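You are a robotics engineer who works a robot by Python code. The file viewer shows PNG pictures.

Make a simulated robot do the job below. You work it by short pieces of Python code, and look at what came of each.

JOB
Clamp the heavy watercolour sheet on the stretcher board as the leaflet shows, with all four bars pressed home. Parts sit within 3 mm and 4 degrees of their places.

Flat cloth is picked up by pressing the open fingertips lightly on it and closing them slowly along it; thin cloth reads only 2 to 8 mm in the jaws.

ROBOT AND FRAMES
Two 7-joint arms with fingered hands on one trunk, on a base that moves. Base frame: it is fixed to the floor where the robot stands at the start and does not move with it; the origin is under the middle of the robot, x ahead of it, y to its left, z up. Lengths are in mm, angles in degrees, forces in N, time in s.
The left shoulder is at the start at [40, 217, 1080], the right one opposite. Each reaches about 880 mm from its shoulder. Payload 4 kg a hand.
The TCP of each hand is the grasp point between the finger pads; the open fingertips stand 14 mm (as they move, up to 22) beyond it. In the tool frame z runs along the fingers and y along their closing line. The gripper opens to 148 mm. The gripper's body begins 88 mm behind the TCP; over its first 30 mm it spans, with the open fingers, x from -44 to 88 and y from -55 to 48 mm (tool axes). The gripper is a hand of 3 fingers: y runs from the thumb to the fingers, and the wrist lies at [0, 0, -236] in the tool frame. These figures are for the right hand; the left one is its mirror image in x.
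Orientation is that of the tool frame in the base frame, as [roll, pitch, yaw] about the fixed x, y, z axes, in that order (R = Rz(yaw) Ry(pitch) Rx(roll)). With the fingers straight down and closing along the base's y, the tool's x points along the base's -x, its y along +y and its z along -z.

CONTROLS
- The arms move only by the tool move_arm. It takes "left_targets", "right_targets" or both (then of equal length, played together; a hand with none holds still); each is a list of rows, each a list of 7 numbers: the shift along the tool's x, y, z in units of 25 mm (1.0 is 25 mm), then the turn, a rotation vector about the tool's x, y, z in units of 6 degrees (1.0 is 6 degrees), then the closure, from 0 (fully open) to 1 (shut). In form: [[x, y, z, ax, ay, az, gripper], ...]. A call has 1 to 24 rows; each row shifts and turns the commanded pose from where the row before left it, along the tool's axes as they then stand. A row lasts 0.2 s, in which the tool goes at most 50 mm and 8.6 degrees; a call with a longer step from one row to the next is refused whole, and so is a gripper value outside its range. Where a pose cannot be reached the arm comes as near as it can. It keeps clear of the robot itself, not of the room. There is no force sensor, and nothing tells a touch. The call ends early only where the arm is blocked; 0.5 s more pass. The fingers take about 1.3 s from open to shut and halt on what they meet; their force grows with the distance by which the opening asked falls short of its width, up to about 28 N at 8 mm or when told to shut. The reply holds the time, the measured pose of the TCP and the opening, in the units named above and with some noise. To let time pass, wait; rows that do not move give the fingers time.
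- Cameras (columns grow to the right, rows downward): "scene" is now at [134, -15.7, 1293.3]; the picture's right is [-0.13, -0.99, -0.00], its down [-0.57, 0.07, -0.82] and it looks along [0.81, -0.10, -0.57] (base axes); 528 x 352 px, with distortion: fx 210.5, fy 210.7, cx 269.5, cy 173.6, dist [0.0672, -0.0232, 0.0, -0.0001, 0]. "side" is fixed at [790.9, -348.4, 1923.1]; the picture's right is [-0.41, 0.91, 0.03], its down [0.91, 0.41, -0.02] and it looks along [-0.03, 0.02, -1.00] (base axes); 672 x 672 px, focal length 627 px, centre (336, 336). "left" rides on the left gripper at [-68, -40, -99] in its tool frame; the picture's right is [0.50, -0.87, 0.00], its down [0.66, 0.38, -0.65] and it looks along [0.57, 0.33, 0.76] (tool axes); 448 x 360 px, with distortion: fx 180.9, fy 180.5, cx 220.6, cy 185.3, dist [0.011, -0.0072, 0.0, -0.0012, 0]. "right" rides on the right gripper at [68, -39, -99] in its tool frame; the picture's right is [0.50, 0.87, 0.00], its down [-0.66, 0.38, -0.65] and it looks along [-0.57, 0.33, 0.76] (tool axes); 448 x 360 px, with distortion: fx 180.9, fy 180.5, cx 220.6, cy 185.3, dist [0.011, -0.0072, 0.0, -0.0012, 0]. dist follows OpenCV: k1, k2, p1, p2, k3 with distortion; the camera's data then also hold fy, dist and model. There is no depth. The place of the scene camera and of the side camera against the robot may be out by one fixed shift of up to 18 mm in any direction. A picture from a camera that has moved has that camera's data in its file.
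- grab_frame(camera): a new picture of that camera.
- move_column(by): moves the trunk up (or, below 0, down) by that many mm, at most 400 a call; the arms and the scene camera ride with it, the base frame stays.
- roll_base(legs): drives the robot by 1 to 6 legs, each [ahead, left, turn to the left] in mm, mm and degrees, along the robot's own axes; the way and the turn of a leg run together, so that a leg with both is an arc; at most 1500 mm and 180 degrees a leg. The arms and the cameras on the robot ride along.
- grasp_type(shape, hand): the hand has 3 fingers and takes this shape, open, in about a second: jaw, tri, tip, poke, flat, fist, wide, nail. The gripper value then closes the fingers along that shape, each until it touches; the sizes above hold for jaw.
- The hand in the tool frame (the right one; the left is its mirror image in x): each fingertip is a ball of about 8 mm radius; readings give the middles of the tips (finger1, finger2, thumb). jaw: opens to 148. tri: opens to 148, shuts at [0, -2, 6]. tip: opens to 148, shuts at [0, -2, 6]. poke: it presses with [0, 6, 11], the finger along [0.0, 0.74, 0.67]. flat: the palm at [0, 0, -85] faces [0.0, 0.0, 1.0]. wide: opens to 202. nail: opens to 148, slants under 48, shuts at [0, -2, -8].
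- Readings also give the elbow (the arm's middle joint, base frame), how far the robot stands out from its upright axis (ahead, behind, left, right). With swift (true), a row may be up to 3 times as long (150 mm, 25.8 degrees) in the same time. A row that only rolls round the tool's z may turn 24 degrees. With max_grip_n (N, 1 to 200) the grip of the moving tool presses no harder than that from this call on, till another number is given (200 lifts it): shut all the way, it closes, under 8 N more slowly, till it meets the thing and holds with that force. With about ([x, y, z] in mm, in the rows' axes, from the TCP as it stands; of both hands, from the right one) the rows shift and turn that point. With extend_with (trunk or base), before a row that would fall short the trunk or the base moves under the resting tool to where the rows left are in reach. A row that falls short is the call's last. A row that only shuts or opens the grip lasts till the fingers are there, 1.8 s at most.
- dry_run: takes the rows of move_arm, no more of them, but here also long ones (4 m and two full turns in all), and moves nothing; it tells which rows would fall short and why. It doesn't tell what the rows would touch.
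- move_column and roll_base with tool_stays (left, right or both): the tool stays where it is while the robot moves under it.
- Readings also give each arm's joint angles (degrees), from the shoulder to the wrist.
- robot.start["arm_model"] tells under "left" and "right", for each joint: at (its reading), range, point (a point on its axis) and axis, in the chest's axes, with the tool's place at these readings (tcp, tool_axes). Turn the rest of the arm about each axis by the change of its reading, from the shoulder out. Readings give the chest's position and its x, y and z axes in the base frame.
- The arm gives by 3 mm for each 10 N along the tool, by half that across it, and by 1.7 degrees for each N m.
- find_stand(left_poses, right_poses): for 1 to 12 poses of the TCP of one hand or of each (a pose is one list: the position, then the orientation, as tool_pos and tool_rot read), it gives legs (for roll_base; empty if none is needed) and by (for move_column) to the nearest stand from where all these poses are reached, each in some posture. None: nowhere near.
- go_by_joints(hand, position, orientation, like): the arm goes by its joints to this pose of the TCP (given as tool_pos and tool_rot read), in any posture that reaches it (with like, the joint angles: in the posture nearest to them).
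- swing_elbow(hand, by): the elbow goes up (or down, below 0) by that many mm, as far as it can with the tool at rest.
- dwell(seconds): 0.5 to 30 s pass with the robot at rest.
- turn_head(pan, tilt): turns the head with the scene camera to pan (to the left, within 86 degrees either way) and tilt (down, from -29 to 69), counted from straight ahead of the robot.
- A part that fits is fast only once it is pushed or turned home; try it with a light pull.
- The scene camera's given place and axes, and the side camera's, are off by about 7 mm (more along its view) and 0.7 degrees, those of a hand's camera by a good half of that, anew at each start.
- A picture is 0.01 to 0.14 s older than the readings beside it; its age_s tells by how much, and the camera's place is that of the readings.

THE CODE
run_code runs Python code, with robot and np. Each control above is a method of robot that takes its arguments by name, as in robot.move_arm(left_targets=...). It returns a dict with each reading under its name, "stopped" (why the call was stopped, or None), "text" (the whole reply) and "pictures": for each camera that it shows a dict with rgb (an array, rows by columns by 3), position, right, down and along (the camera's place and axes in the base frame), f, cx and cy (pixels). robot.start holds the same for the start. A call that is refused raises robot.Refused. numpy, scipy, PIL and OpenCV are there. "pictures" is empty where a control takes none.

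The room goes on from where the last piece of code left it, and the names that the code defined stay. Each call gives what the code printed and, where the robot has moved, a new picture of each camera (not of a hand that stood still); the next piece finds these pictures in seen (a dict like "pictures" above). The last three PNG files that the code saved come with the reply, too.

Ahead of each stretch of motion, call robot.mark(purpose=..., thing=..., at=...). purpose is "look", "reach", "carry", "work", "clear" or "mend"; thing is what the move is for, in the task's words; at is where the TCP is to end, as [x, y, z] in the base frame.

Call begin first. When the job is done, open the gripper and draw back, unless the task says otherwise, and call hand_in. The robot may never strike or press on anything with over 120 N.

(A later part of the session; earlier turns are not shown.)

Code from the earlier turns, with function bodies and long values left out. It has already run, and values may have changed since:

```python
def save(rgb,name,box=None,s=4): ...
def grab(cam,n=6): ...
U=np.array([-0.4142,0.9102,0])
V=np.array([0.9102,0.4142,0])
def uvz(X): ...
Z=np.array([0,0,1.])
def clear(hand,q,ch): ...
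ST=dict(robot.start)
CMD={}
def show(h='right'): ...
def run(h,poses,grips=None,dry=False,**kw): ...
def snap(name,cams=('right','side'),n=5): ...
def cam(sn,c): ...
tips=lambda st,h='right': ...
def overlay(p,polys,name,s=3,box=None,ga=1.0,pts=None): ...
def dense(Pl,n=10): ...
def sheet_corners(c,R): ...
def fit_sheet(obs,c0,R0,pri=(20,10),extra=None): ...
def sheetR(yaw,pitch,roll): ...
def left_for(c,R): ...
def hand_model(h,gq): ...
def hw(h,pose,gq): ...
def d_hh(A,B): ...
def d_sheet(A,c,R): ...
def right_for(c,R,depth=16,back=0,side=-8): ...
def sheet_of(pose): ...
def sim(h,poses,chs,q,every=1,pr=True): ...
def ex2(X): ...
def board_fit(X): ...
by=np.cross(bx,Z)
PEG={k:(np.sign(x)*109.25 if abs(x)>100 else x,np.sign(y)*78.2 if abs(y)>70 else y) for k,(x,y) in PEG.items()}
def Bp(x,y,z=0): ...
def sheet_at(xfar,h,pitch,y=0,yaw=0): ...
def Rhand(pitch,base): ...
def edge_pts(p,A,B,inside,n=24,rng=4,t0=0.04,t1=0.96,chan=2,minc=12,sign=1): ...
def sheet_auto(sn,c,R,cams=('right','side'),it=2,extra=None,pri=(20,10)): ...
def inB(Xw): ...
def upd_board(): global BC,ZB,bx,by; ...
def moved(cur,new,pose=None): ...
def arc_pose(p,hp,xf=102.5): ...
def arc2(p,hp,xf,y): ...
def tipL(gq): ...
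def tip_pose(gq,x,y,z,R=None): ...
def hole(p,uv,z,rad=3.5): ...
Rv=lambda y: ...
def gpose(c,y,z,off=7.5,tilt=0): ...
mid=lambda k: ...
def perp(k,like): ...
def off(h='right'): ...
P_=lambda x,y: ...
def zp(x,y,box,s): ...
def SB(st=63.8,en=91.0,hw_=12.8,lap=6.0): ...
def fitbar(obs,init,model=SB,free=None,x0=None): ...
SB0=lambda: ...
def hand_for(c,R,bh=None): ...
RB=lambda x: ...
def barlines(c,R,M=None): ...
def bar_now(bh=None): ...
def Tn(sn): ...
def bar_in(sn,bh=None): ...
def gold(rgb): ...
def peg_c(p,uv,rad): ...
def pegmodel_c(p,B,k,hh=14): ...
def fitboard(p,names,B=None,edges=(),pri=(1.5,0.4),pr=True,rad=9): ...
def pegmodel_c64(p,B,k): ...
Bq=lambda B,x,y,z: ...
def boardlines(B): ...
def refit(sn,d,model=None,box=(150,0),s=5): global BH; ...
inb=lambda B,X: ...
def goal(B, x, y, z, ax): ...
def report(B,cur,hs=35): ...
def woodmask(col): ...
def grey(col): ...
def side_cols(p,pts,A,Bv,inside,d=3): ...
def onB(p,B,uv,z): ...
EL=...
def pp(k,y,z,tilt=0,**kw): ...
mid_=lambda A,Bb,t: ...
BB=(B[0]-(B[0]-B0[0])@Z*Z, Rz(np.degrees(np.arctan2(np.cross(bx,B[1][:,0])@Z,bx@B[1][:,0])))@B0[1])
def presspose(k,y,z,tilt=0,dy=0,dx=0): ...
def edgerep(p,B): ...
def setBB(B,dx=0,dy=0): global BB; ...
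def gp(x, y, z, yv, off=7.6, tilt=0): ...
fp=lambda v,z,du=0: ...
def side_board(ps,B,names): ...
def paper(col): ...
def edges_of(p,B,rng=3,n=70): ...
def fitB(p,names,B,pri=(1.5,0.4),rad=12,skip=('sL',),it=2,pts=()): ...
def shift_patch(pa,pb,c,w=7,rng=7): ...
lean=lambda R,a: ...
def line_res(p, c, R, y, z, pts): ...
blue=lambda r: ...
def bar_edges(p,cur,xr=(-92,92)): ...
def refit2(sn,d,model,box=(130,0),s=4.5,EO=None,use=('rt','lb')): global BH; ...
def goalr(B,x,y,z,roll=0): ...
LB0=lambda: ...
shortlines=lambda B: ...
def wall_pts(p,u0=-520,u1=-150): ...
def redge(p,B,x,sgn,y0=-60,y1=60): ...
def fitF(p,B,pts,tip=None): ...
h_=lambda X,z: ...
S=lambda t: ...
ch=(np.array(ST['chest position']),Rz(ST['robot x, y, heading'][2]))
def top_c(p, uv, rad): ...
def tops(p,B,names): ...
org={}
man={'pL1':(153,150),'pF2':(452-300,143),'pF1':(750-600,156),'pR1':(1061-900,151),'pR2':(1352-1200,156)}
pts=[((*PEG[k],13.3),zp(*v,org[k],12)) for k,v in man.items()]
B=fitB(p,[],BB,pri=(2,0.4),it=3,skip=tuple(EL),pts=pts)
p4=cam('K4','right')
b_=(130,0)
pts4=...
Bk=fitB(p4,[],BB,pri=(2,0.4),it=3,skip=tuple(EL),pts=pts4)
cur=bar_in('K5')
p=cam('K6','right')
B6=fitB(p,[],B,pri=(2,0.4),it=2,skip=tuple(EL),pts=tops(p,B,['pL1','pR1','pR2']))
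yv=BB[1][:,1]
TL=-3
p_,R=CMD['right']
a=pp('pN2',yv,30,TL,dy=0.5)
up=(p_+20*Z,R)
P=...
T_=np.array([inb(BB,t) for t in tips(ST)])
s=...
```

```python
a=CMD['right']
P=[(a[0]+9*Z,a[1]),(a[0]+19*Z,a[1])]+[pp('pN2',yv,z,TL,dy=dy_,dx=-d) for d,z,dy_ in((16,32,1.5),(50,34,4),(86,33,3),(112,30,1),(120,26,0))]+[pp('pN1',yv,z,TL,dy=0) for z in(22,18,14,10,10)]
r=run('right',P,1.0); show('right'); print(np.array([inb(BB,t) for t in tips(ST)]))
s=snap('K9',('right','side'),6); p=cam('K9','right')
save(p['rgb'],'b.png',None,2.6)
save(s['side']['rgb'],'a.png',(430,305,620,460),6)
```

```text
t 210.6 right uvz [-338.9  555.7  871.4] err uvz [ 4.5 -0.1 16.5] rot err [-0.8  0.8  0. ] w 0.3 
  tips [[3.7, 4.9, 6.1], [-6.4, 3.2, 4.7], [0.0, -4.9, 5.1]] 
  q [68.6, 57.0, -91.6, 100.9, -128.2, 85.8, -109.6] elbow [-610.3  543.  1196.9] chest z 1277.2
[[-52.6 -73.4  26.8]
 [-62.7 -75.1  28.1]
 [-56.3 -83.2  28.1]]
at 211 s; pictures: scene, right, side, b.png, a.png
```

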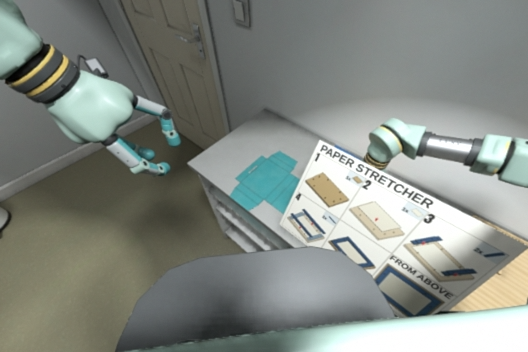

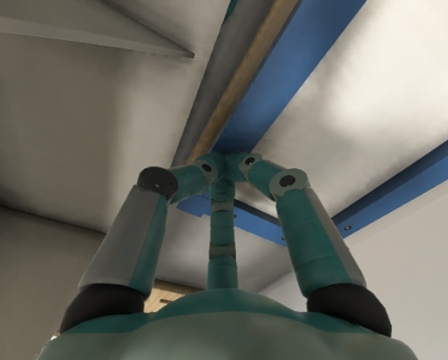

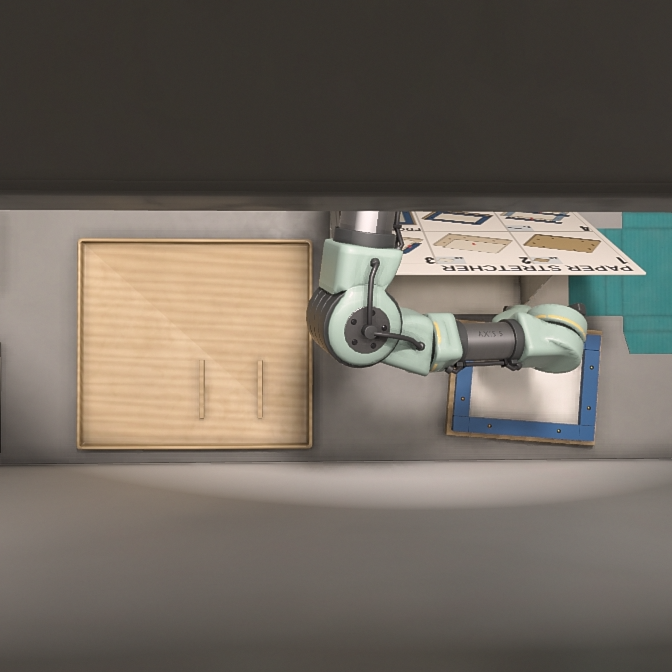

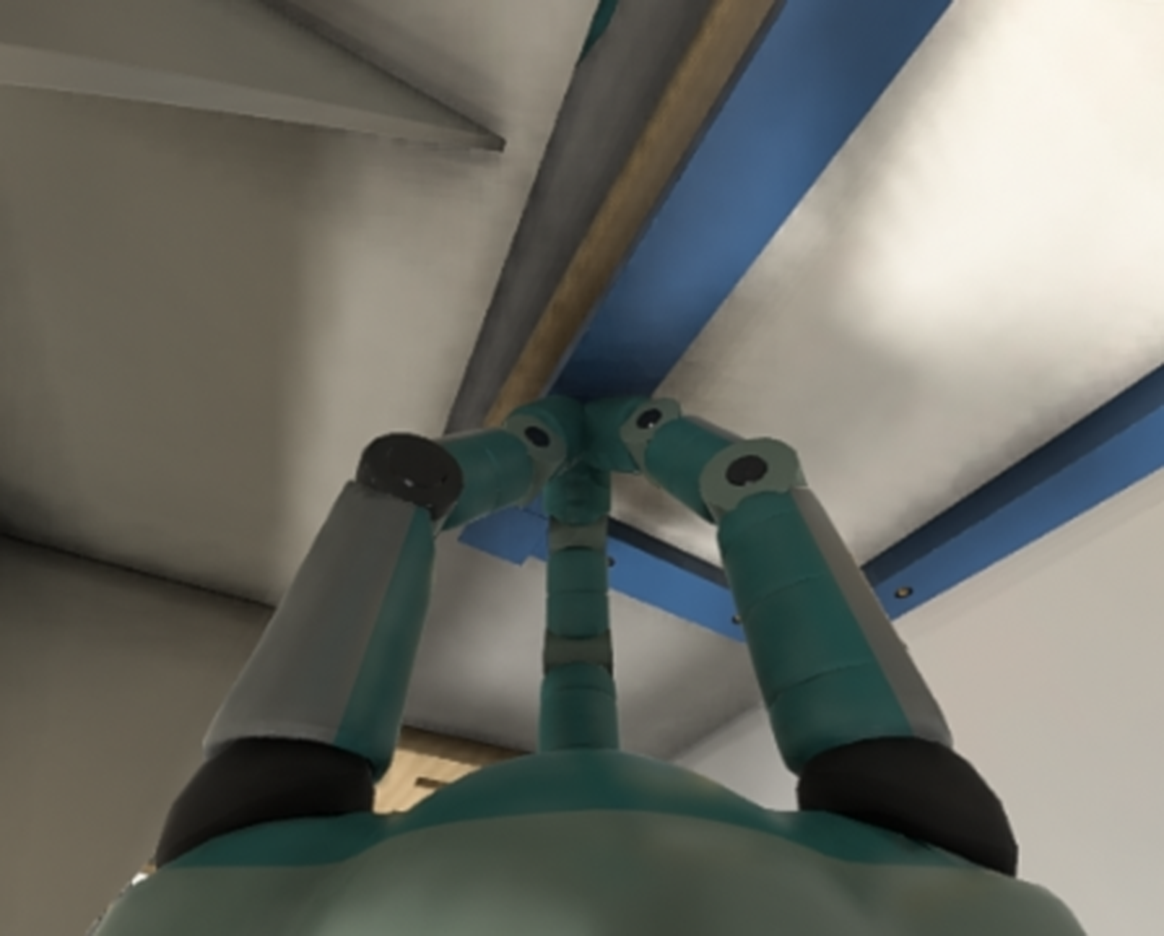

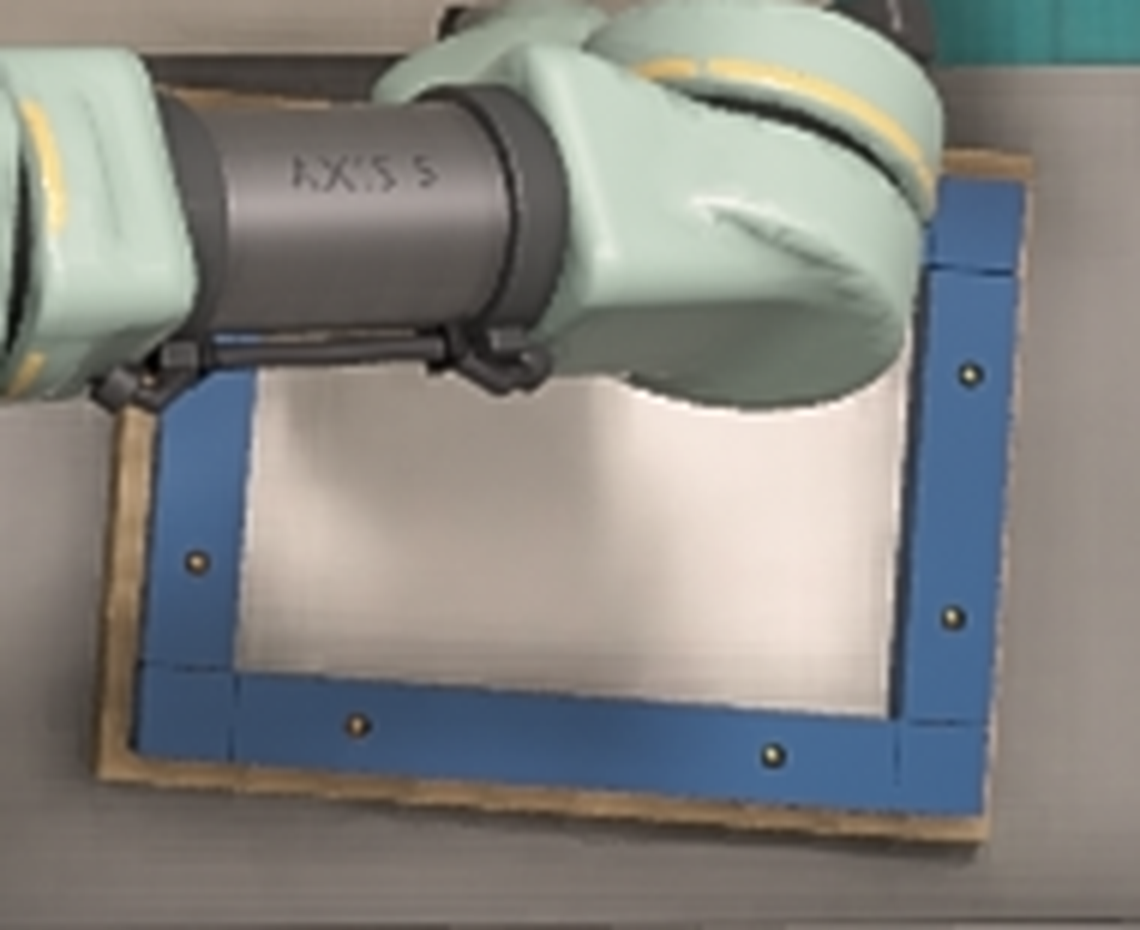

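```python
b_=(110,0)
for sn,d,hN_ in (('K7',dict(pL1=(702,482),pL2=(914,627),pF2=(845,797),pR1=(272,919)),(208,835)),('K8',dict(pL1=(691,499),pL2=(905,640),pF2=(835,807),pR1=(265,933)),(200,851))):
    pk=cam(sn,'right'); Bk=fitB(pk,[],BB,pri=(2,0.4),it=2,skip=tuple(EL),pts=[((*PEG[k],13.3),zp(*v,b_,3.5)) for k,v in d.items()])
    print(sn,'tcp',inb(Bk,Tn(sn)[0]),[ (z,onB(pk,Bk,[zp(*hN_,b_,3.5)],z)[0][:2].round(1).tolist()) for z in(13.3,15,17,19)])
save(np.clip(255*(p['rgb']/255)**0.7,0,255),'a.png',(165,175,255,235),12)
L=grab('left',4); save(L['rgb'],'b.png',(240,0,448,300),4)
Sx=grab('scene',4); save(Sx['rgb'],'c.png',(300,100,528,300),5)
```

```text
board at [ 2.1  1.8 -0.2] yaw 0.98 edges {} rms 0.43 pt res [-0.  -0.1  0.1 -0.1 -0.4  0.1  0.1  0.1]
K7 tcp [ 60.3 -79.4  33.3] [(13.3, [-68.2, -77.2]), (15, [-65.5, -77.7]), (17, [-62.3, -78.3]), (19, [-59.2, -78.9])]
board at [2.4 1.2 0.5] yaw 1.09 edges {} rms 0.45 pt res [ 0.1 -0.1 -0.3 -0.   0.1  0.2  0.1  0.1]
K8 tcp [ 63.4 -78.9  29.8] [(13.3, [-68.2, -76.8]), (15, [-65.4, -77.3]), (17, [-62.1, -78.0]), (19, [-58.8, -78.6])]
at 211 s; pictures: a.png, b.png, c.png
```

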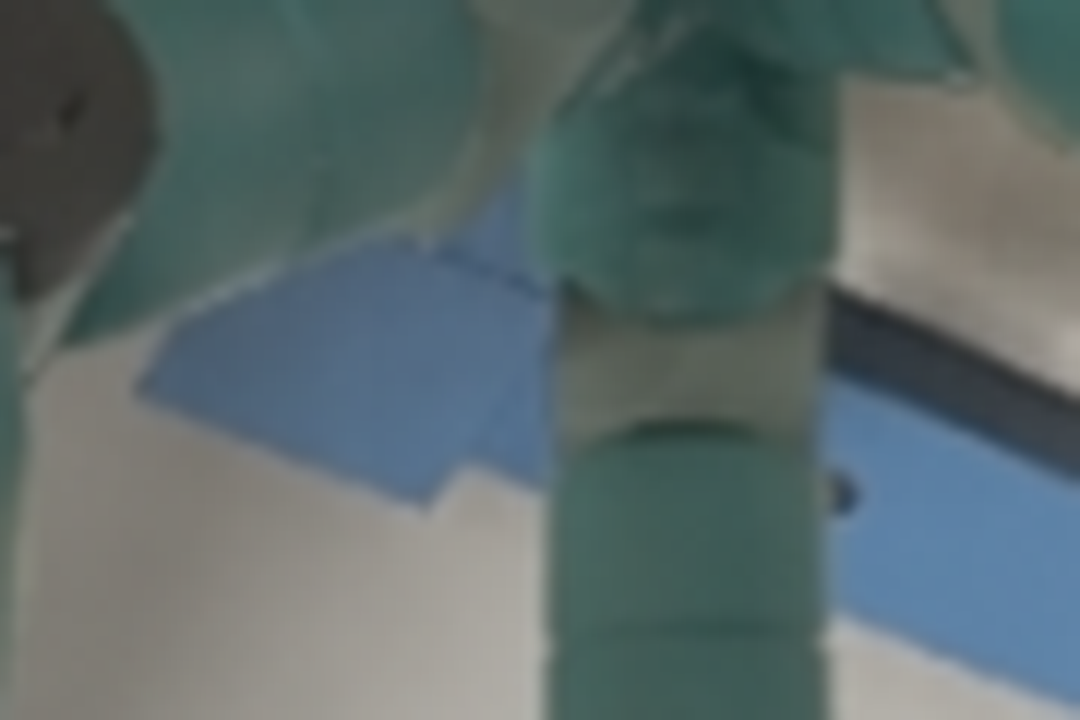

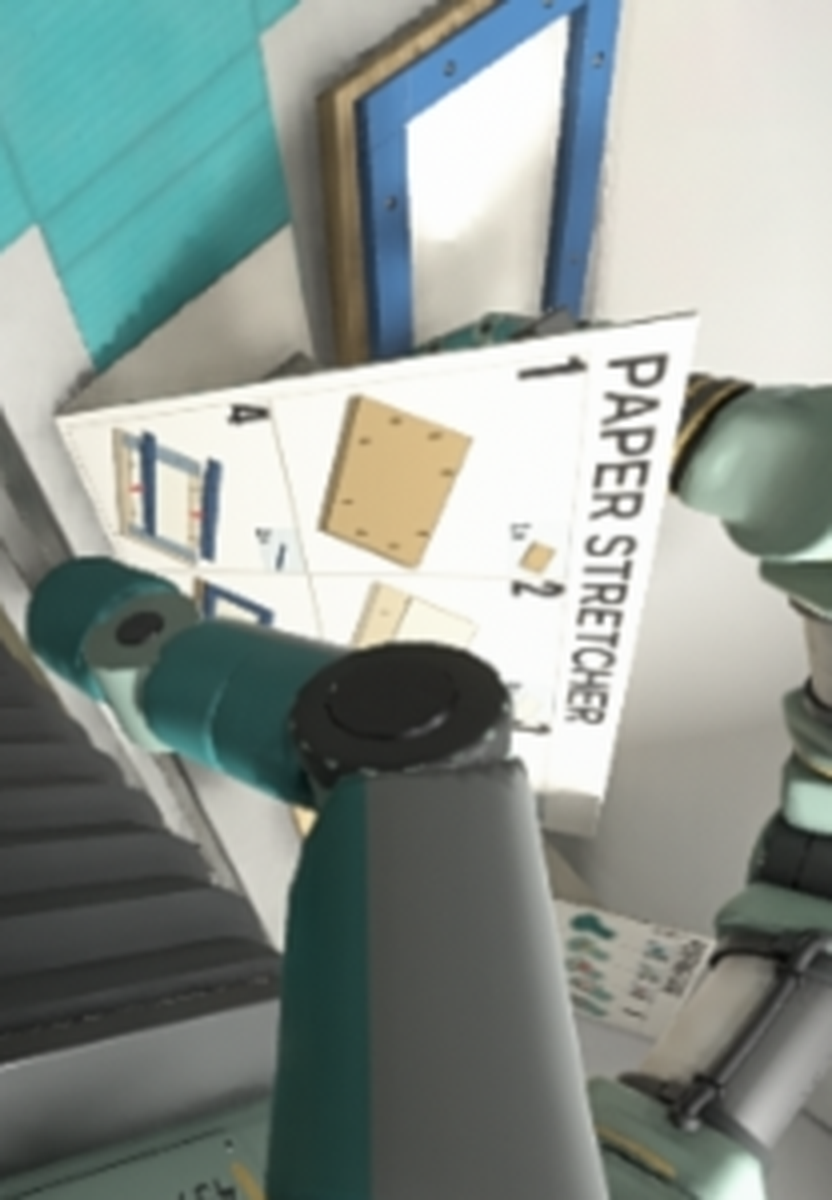

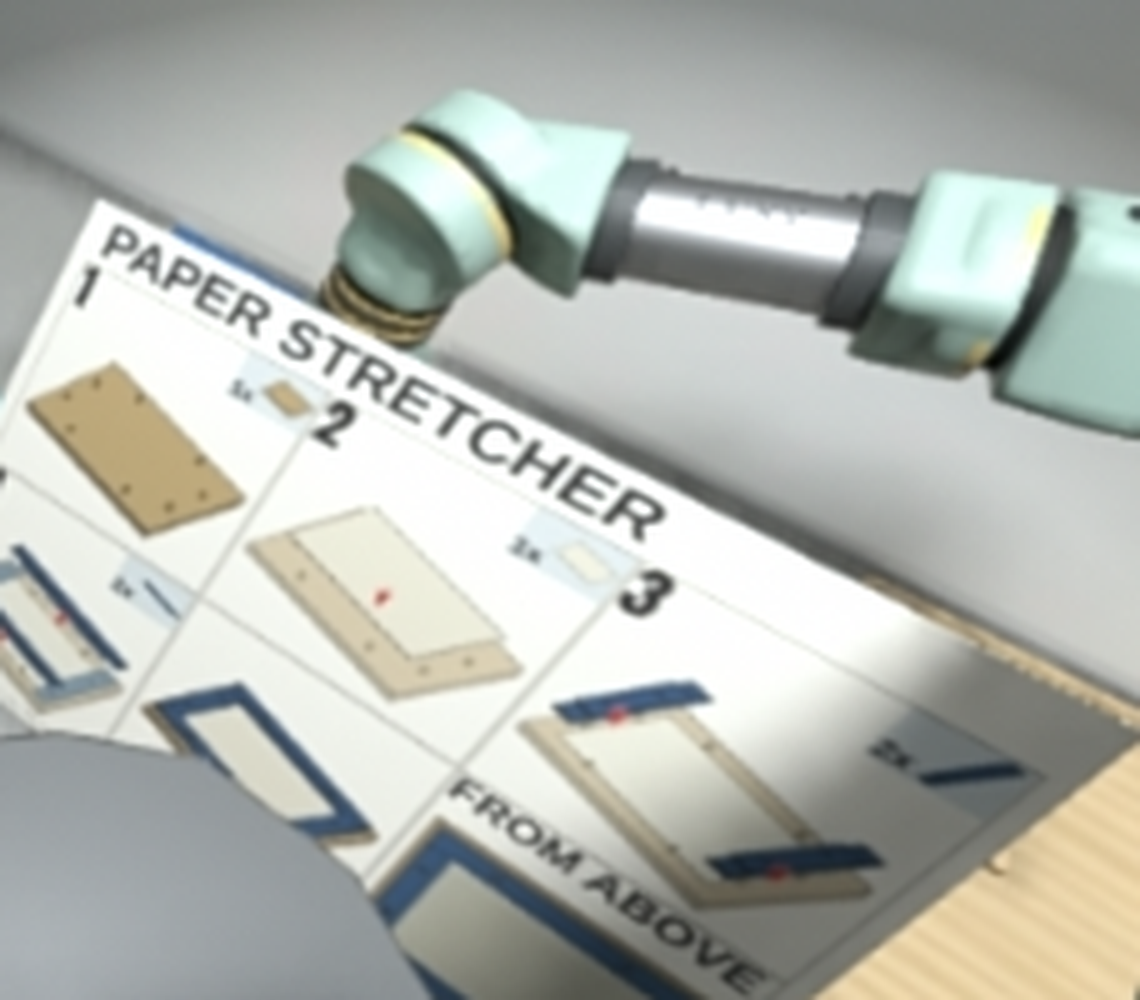

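```python
robot.mark(purpose='mend',thing='long bar (its right end is caught on the short bar)',at=[float(x) for x in presspose('pN1',yv,23,TL,dx=4)[0]])
p_,R=CMD['right']; ex=BB[1][:,0]
r=run('right',[(p_+z*Z+x*ex,R) for z,x in((4,1.5),(8,3),(11,4.5),(11.5,6),(11,6.8))],1.0); show('right'); print(np.array([inb(BB,t) for t in tips(ST)]))
s=snap('L0',('right','side'),6); p=cam('L0','right')
save(np.clip(255*(p['rgb']/255)**0.7,0,255),'a.png',(165,175,255,235),12)
save(s['side']['rgb'],'b.png',(430,305,620,460),6)
```

```text
t 211.7 right uvz [-337.6  556.4  872.8] err uvz [-0.9 -0.1  6.9] rot err [-0.3  0.  -0. ] w 0.3 
  tips [[2.9, 5.5, 4.9], [-6.4, 2.9, 5.4], [0.0, -4.9, 5.1]] 
  q [69.1, 56.4, -91.9, 100.6, -128.0, 86.9, -109.7] elbow [-608.4  543.9 1197.4] chest z 1278.0
[[-52.1 -72.3  29.2]
 [-61.4 -74.9  28.9]
 [-55.  -82.7  29.5]]
at 212 s; pictures: scene, side, a.png, b.png
```

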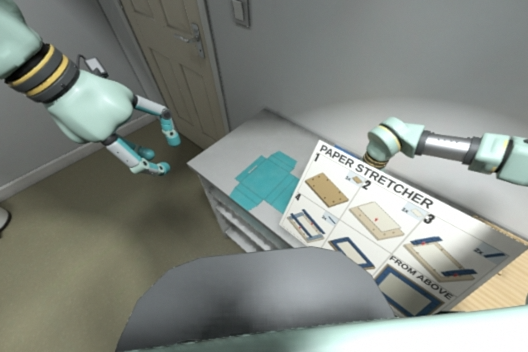

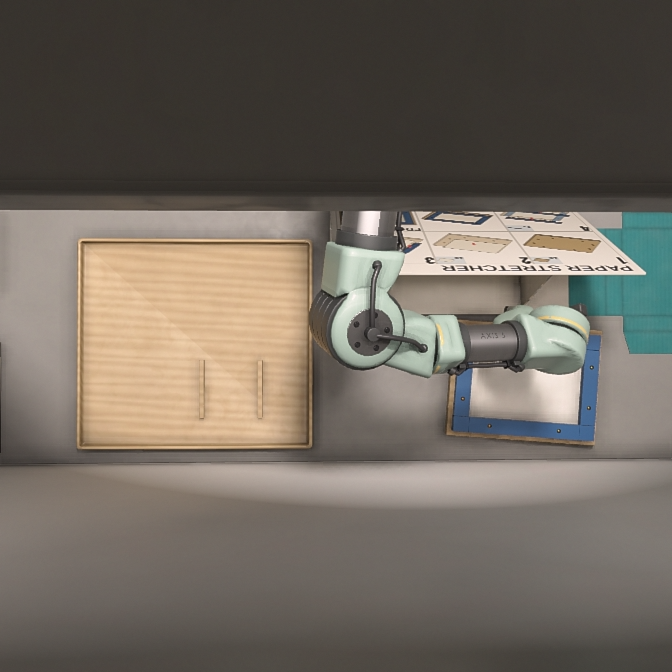

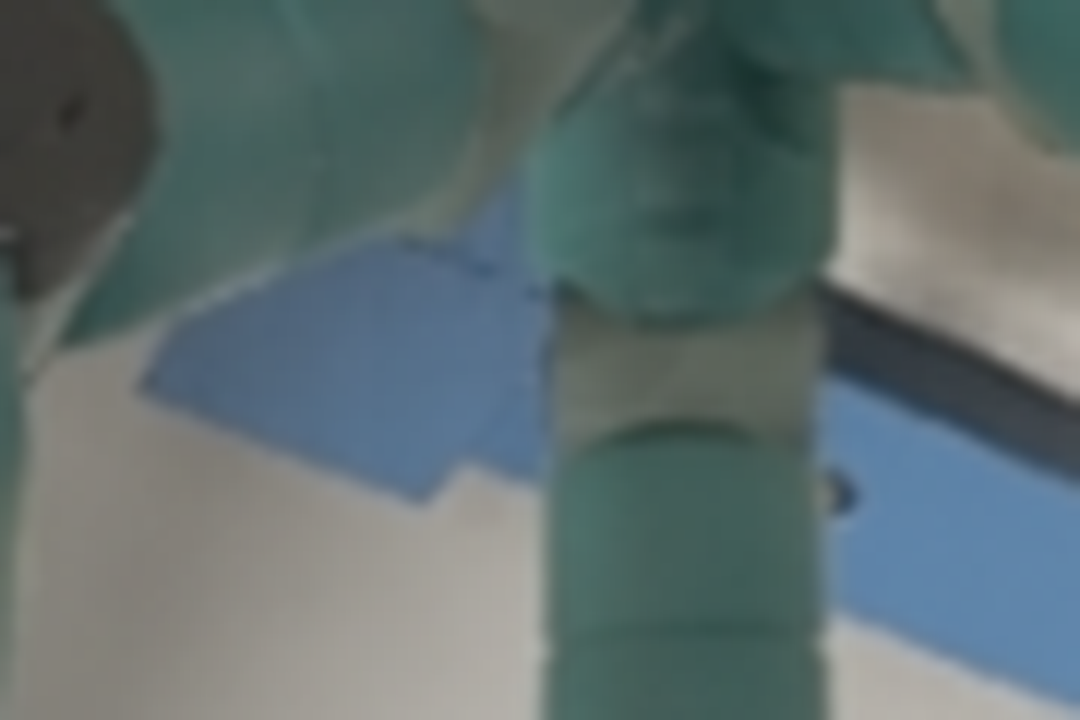

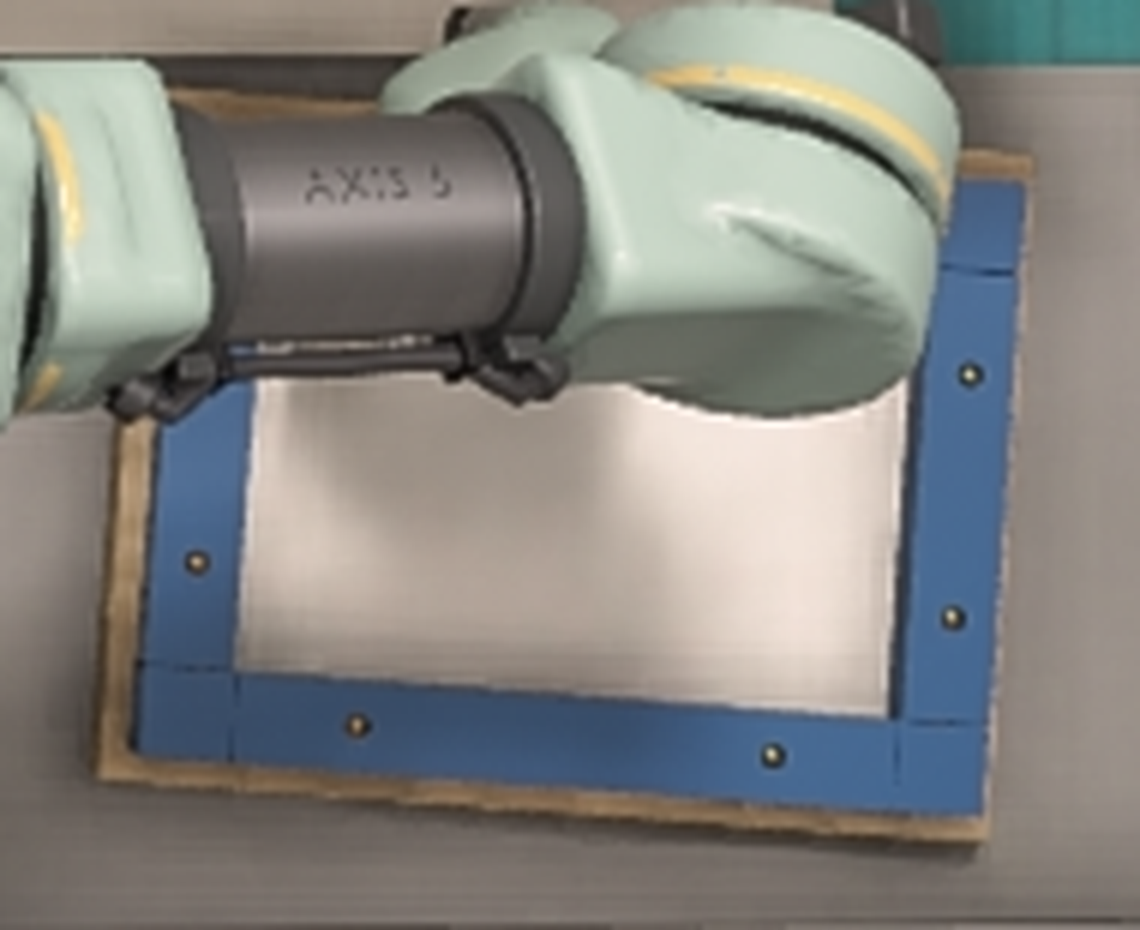

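```python
p_,R=CMD['right']; ey=BB[1][:,1]
r=run('right',[(p_+z*Z+x*ex+y*ey,R) for z,x,y in((2,0.8,-0.5),(3.5,1.8,-1.2),(3.5,2.8,-1.8))],1.0); show('right'); print(np.array([inb(BB,t) for t in tips(ST)]))
s=snap('L1',('right','side'),6); p=cam('L1','right')
save(np.clip(255*(p['rgb']/255)**0.7,0,255),'a.png',(165,175,255,235),12)
save(s['side']['rgb'],'b.png',(430,305,620,460),6)
```

```text
t 212.8 right uvz [-334.4  552.8  869.5] err uvz [-0.6 -2.1  0.1] rot err [-0.2  0.  -0.1] w 0.3 
  tips [[3.3, 4.9, 6.1], [-6.1, 3.5, 5.4], [0.0, -4.9, 5.1]] 
  q [66.9, 55.7, -89.6, 100.3, -129.5, 87.7, -110.0] elbow [-603.3  542.3 1192.8] chest z 1281.3
[[-48.8 -76.9  24.8]
 [-58.2 -78.2  25.5]
 [-52.1 -86.6  26.2]]
at 213 s; pictures: scene, right, side, a.png, b.png
```

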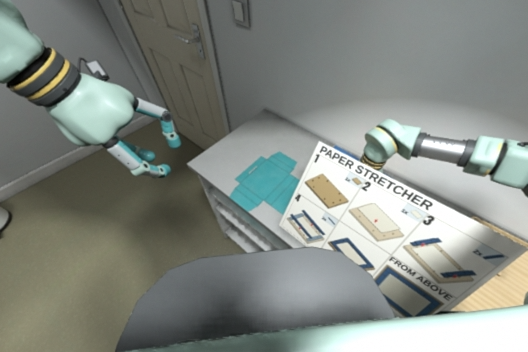

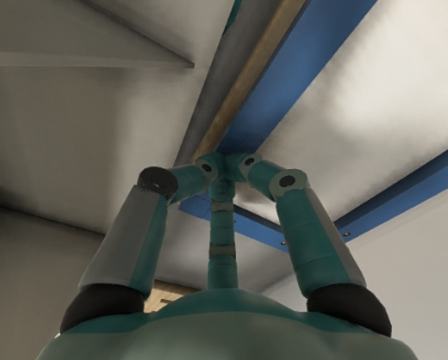

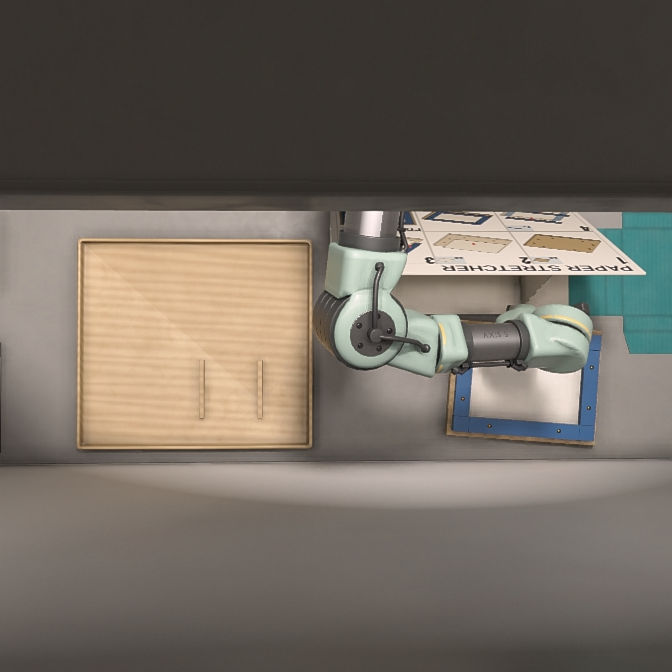

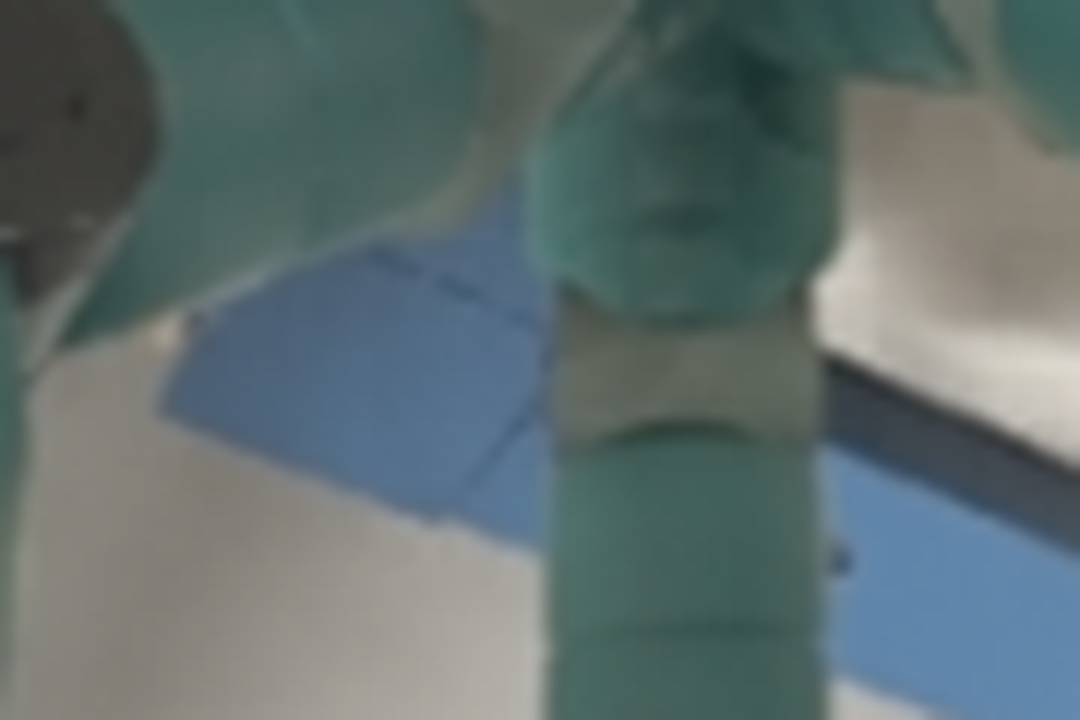

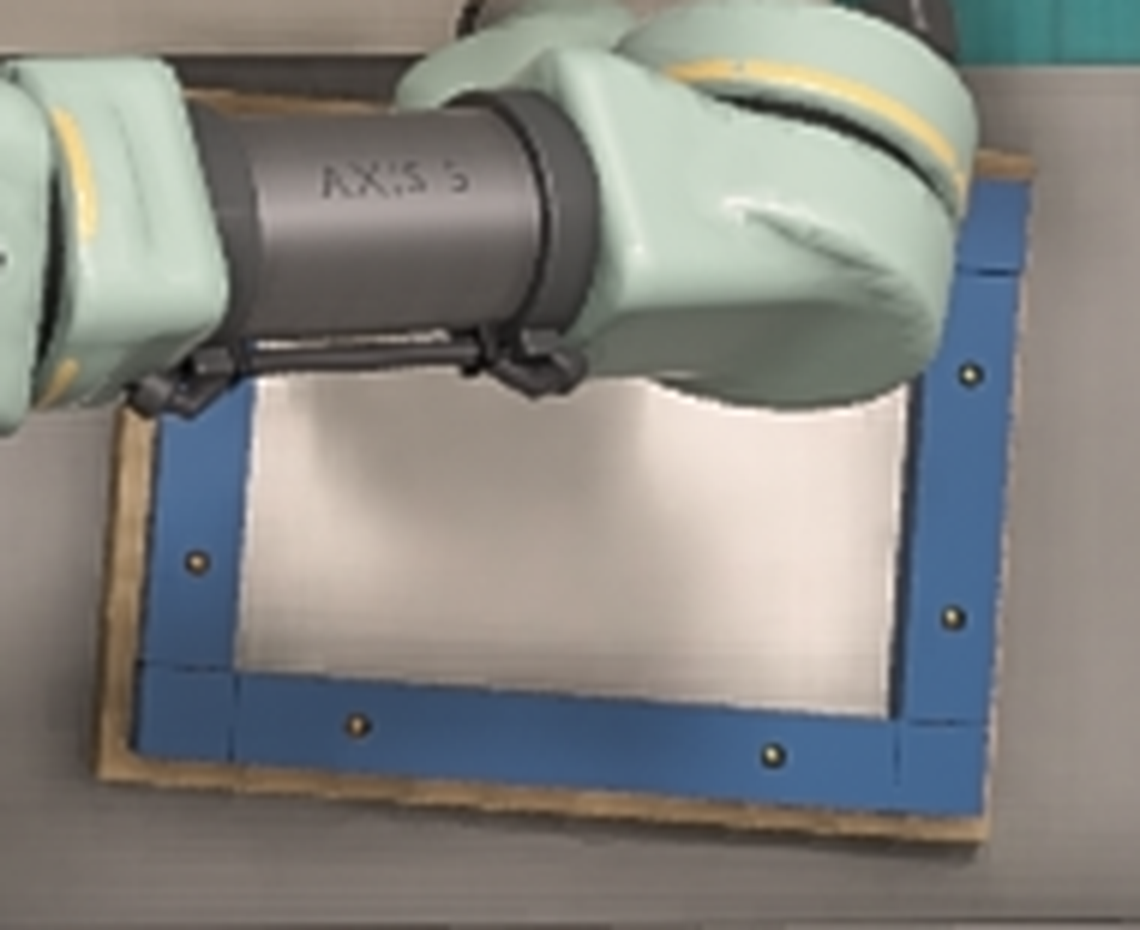

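```python
robot.mark(purpose='work',thing='long bar (press it home over each peg)',at=[float(x) for x in presspose('pN1',yv,22,0,dx=2)[0]])
OFF=0.5*U-1.5*V-0.3*Z
r=run('right',[pp('pN1',yv,z,t,dx=d,dy=dy_) for z,t,d,dy_ in ((27,-2,3,-0.5),(25,-1,1.5,0),(21,-1,1.5,0),(17,-1,1.5,0),(13.5,-1,1.5,0),(10,-1,1.5,0),(10,-1,1.5,0))],1.0); show('right'); print(np.array([inb(BB,t) for t in tips(ST)]))
s=snap('L2',('right',),6); save(np.clip(255*(s['right']['rgb']/255)**0.7,0,255),'a.png',(165,175,255,235),12)
a=CMD['right']
P=[(a[0]+9*Z,a[1]),(a[0]+18*Z,a[1])]+[pp('pN1',yv,z,-1,dy=dy_,dx=d) for d,z,dy_ in((16,31,2),(50,33,5),(86,32,4),(112,29,1.5),(120,26,0.5))]+[pp('pN2',yv,z,-1,dy=0.5) for z in(22,18,14,10,10)]
r=run('right',P,1.0); show('right'); print(np.array([inb(BB,t) for t in tips(ST)]))
s=snap('L3',('right','side'),6); p=cam('L3','right')
save(np.clip(255*(p['rgb']/255)**0.8,0,255),'b.png',(110,30,448,300),3.5)
```

```text
t 214.4 right uvz [-340.3  555.1  867.9] err uvz [ 1.2 -1.  13.2] rot err [-0.3  0.2 -0. ] w 0.3 
  tips [[2.6, 4.3, 5.0], [-8.0, 3.4, 4.8], [0.0, -4.9, 5.1]] 
  q [66.4, 56.4, -90.1, 101.5, -131.9, 87.0, -108.2] elbow [-606.7  541.2 1194.7] chest z 1282.4
[[-55.2 -74.4  24.5]
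 [-65.8 -75.3  24.6]
 [-57.8 -83.6  24.5]]
t 216.9 right uvz [-221.2  564.3  867.9] err uvz [ 2.2 -1.6 13.2] rot err [-0.3  0.3 -0. ] w 0.3 
  tips [[2.6, 4.3, 5.0], [-8.0, 3.4, 4.8], [0.0, -4.9, 5.1]] 
  q [70.5, 38.2, -90.3, 81.0, -129.1, 89.6, -112.3] elbow [-493.6  538.5 1182.2] chest z 1282.4
[[ 64.3 -74.6  24.5]
 [ 53.7 -75.5  24.6]
 [ 61.7 -83.8  24.5]]
at 217 s; pictures: scene, right, side, a.png, b.png
```

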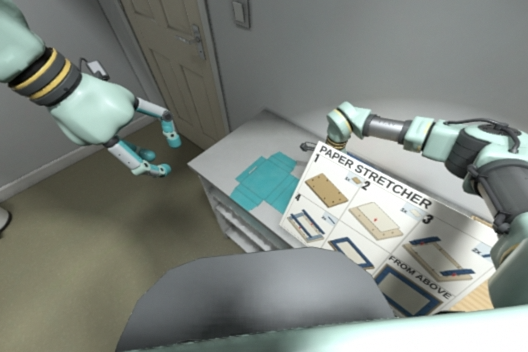

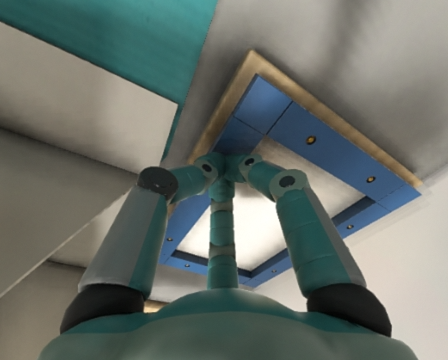

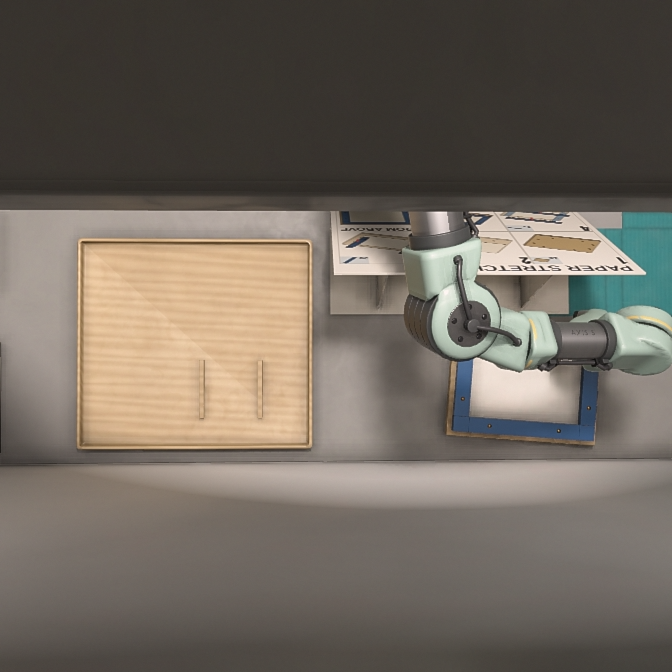

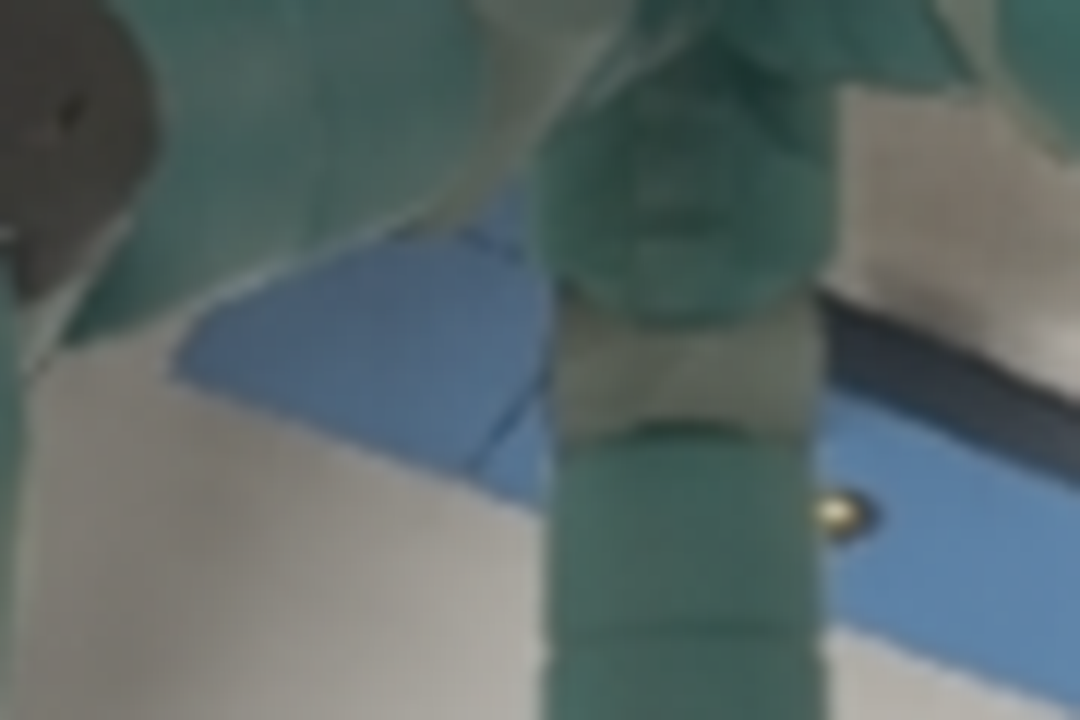

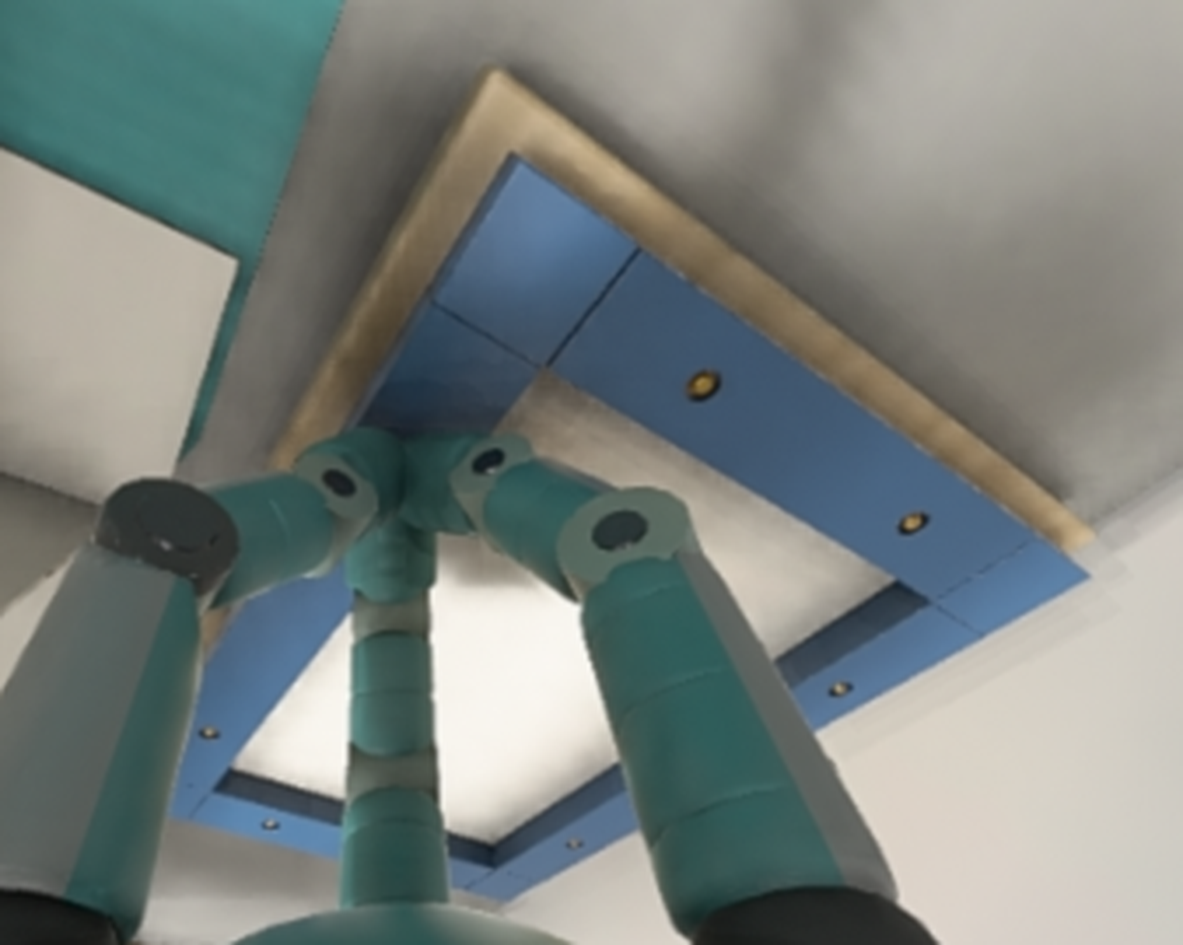

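```python
OFF=1.0*U-1.5*V+0.0*Z; X0=28
robot.mark(purpose='work',thing='long bar (light pull to check it is fast)',at=[float(x) for x in gp(X0,-78.2,11.5,yv)[0]+OFF])
a=CMD['right']
P=[(a[0]+9*Z,a[1]),(a[0]+19*Z,a[1]),gp(50,-81,33,yv,tilt=-1),gp(35,-79,33,yv,tilt=-0.5),gp(X0,-78.2,29,yv),gp(X0,-78.2,23,yv),gp(X0,-78.2,16,yv),gp(X0,-78.2,11.2,yv)]
r=run('right',P,[1,0.95,0.66,0.66,0.66,0.66,0.66,0.66]); show('right')
print(np.array([inb(BB,t) for t in tips(ST)]))
s=snap('L4',('right',),6); p=cam('L4','right'); save(p['rgb'],'a.png',(110,0,448,270),3.5)
```

```text
t 218.8 right uvz [-256.7  570.1  856.6] err uvz [-0.3 -1.3  1. ] rot err [ 0.2 -0.1 -0.1] w 51.1 
  tips [[27.8, 16.4, 5.9], [-28.3, 15.7, 5.8], [-0.2, -32.9, 6.4]] 
  q [69.2, 43.2, -91.2, 86.6, -130.4, 87.8, -110.4] elbow [-523.8  543.8 1181.1] chest z 1280.7
[[  54.6  -53.9   12.2]
 [  -1.5  -54.5   12.4]
 [  26.5 -103.2   11.9]]
at 219 s; pictures: scene, right, side, a.png
```

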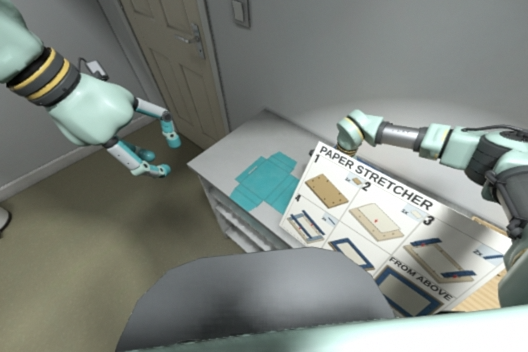

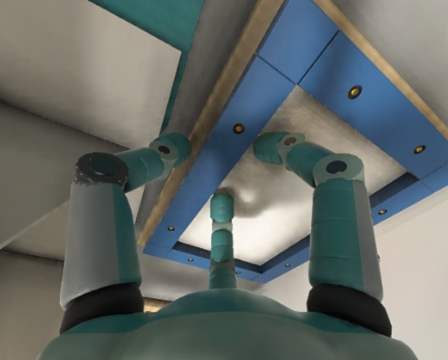

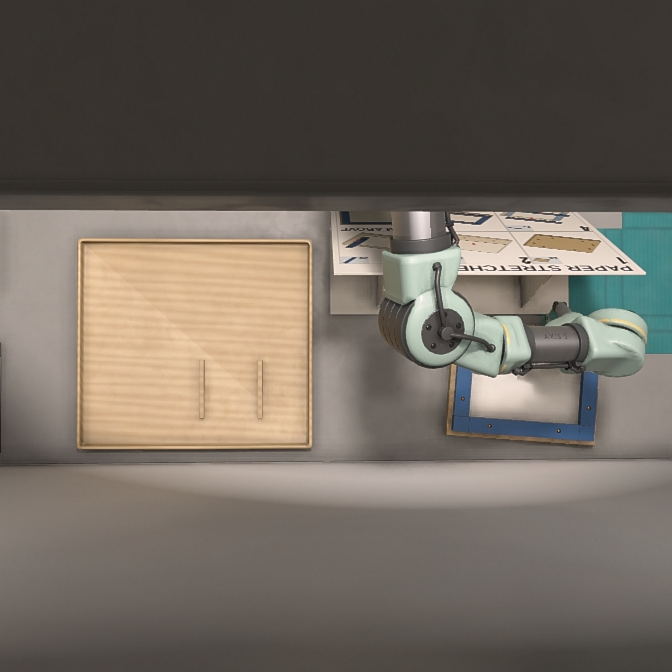

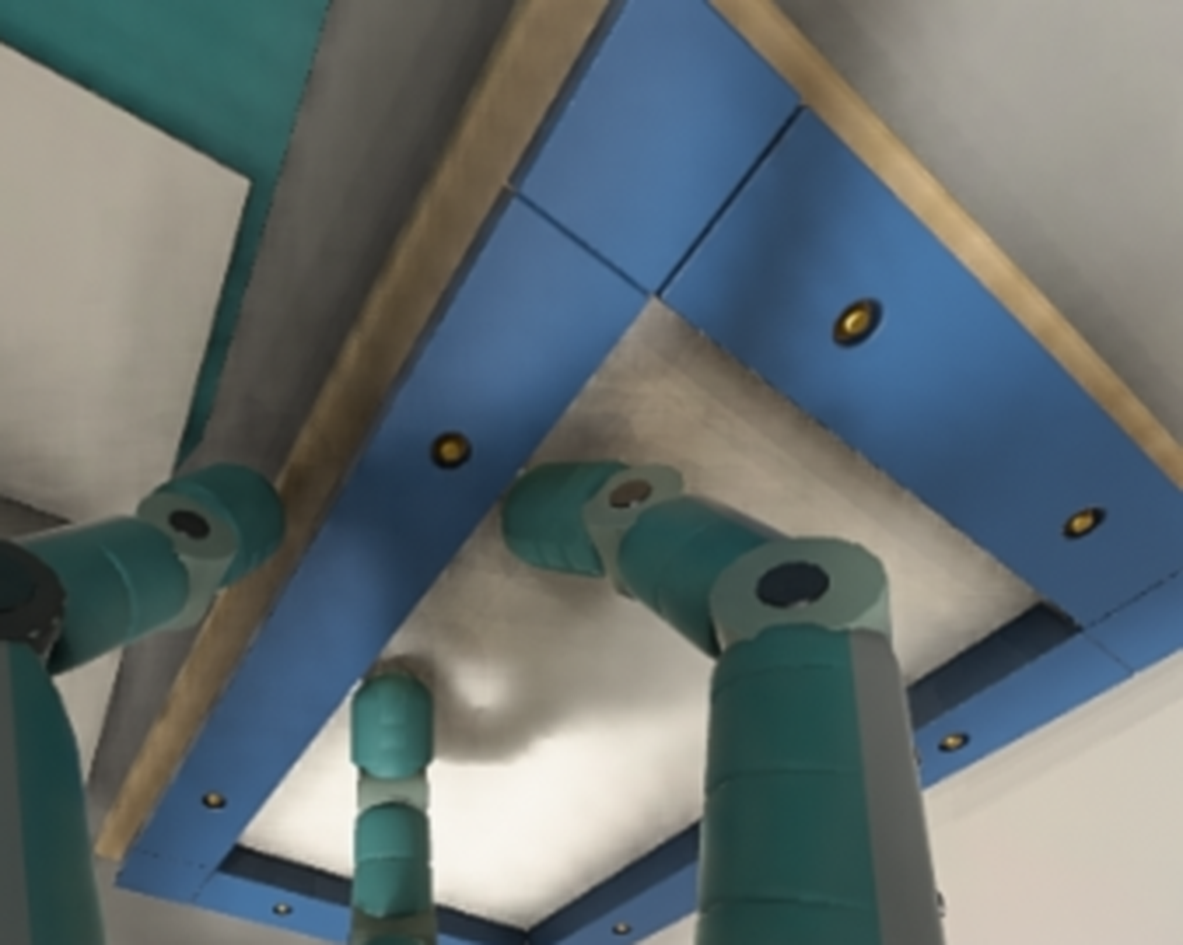

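```python
a=CMD['right']; a=(a[0]-0.8*Z+0.5*by,a[1])
r=run('right',[a],0.67,max_grip_n=3); r=run('right',[a],0.78); print(ST['right_fingertips'],uvz(off()))
r=run('right',[(a[0]+z*Z,a[1]) for z in (0,2,4,5.5)],0.78); show('right')
s=snap('L5',('right','side'),6); p=cam('L5','right'); save(p['rgb'],'a.png',(110,0,448,270),3.5)
```

```text
[[22.2, 12.6, 4.6], [-21.1, 12.1, 4.5], [0.0, -26.5, 6.1]] [ 0.5 -1.7  0.7]
t 222.0 right uvz [-256.1  570.3  859.4] err uvz [ 0.3 -1.6 -0.9] rot err [ 0.1 -0.1 -0.1] w 36.2 
  tips [[21.2, 12.4, 4.6], [-20.7, 12.1, 5.2], [0.0, -26.5, 6.1]] 
  q [69.6, 43.4, -91.3, 87.0, -130.4, 88.1, -110.3] elbow [-526.1  544.7 1183.5] chest z 1280.8
at 222 s; pictures: scene, right, side, a.png
```

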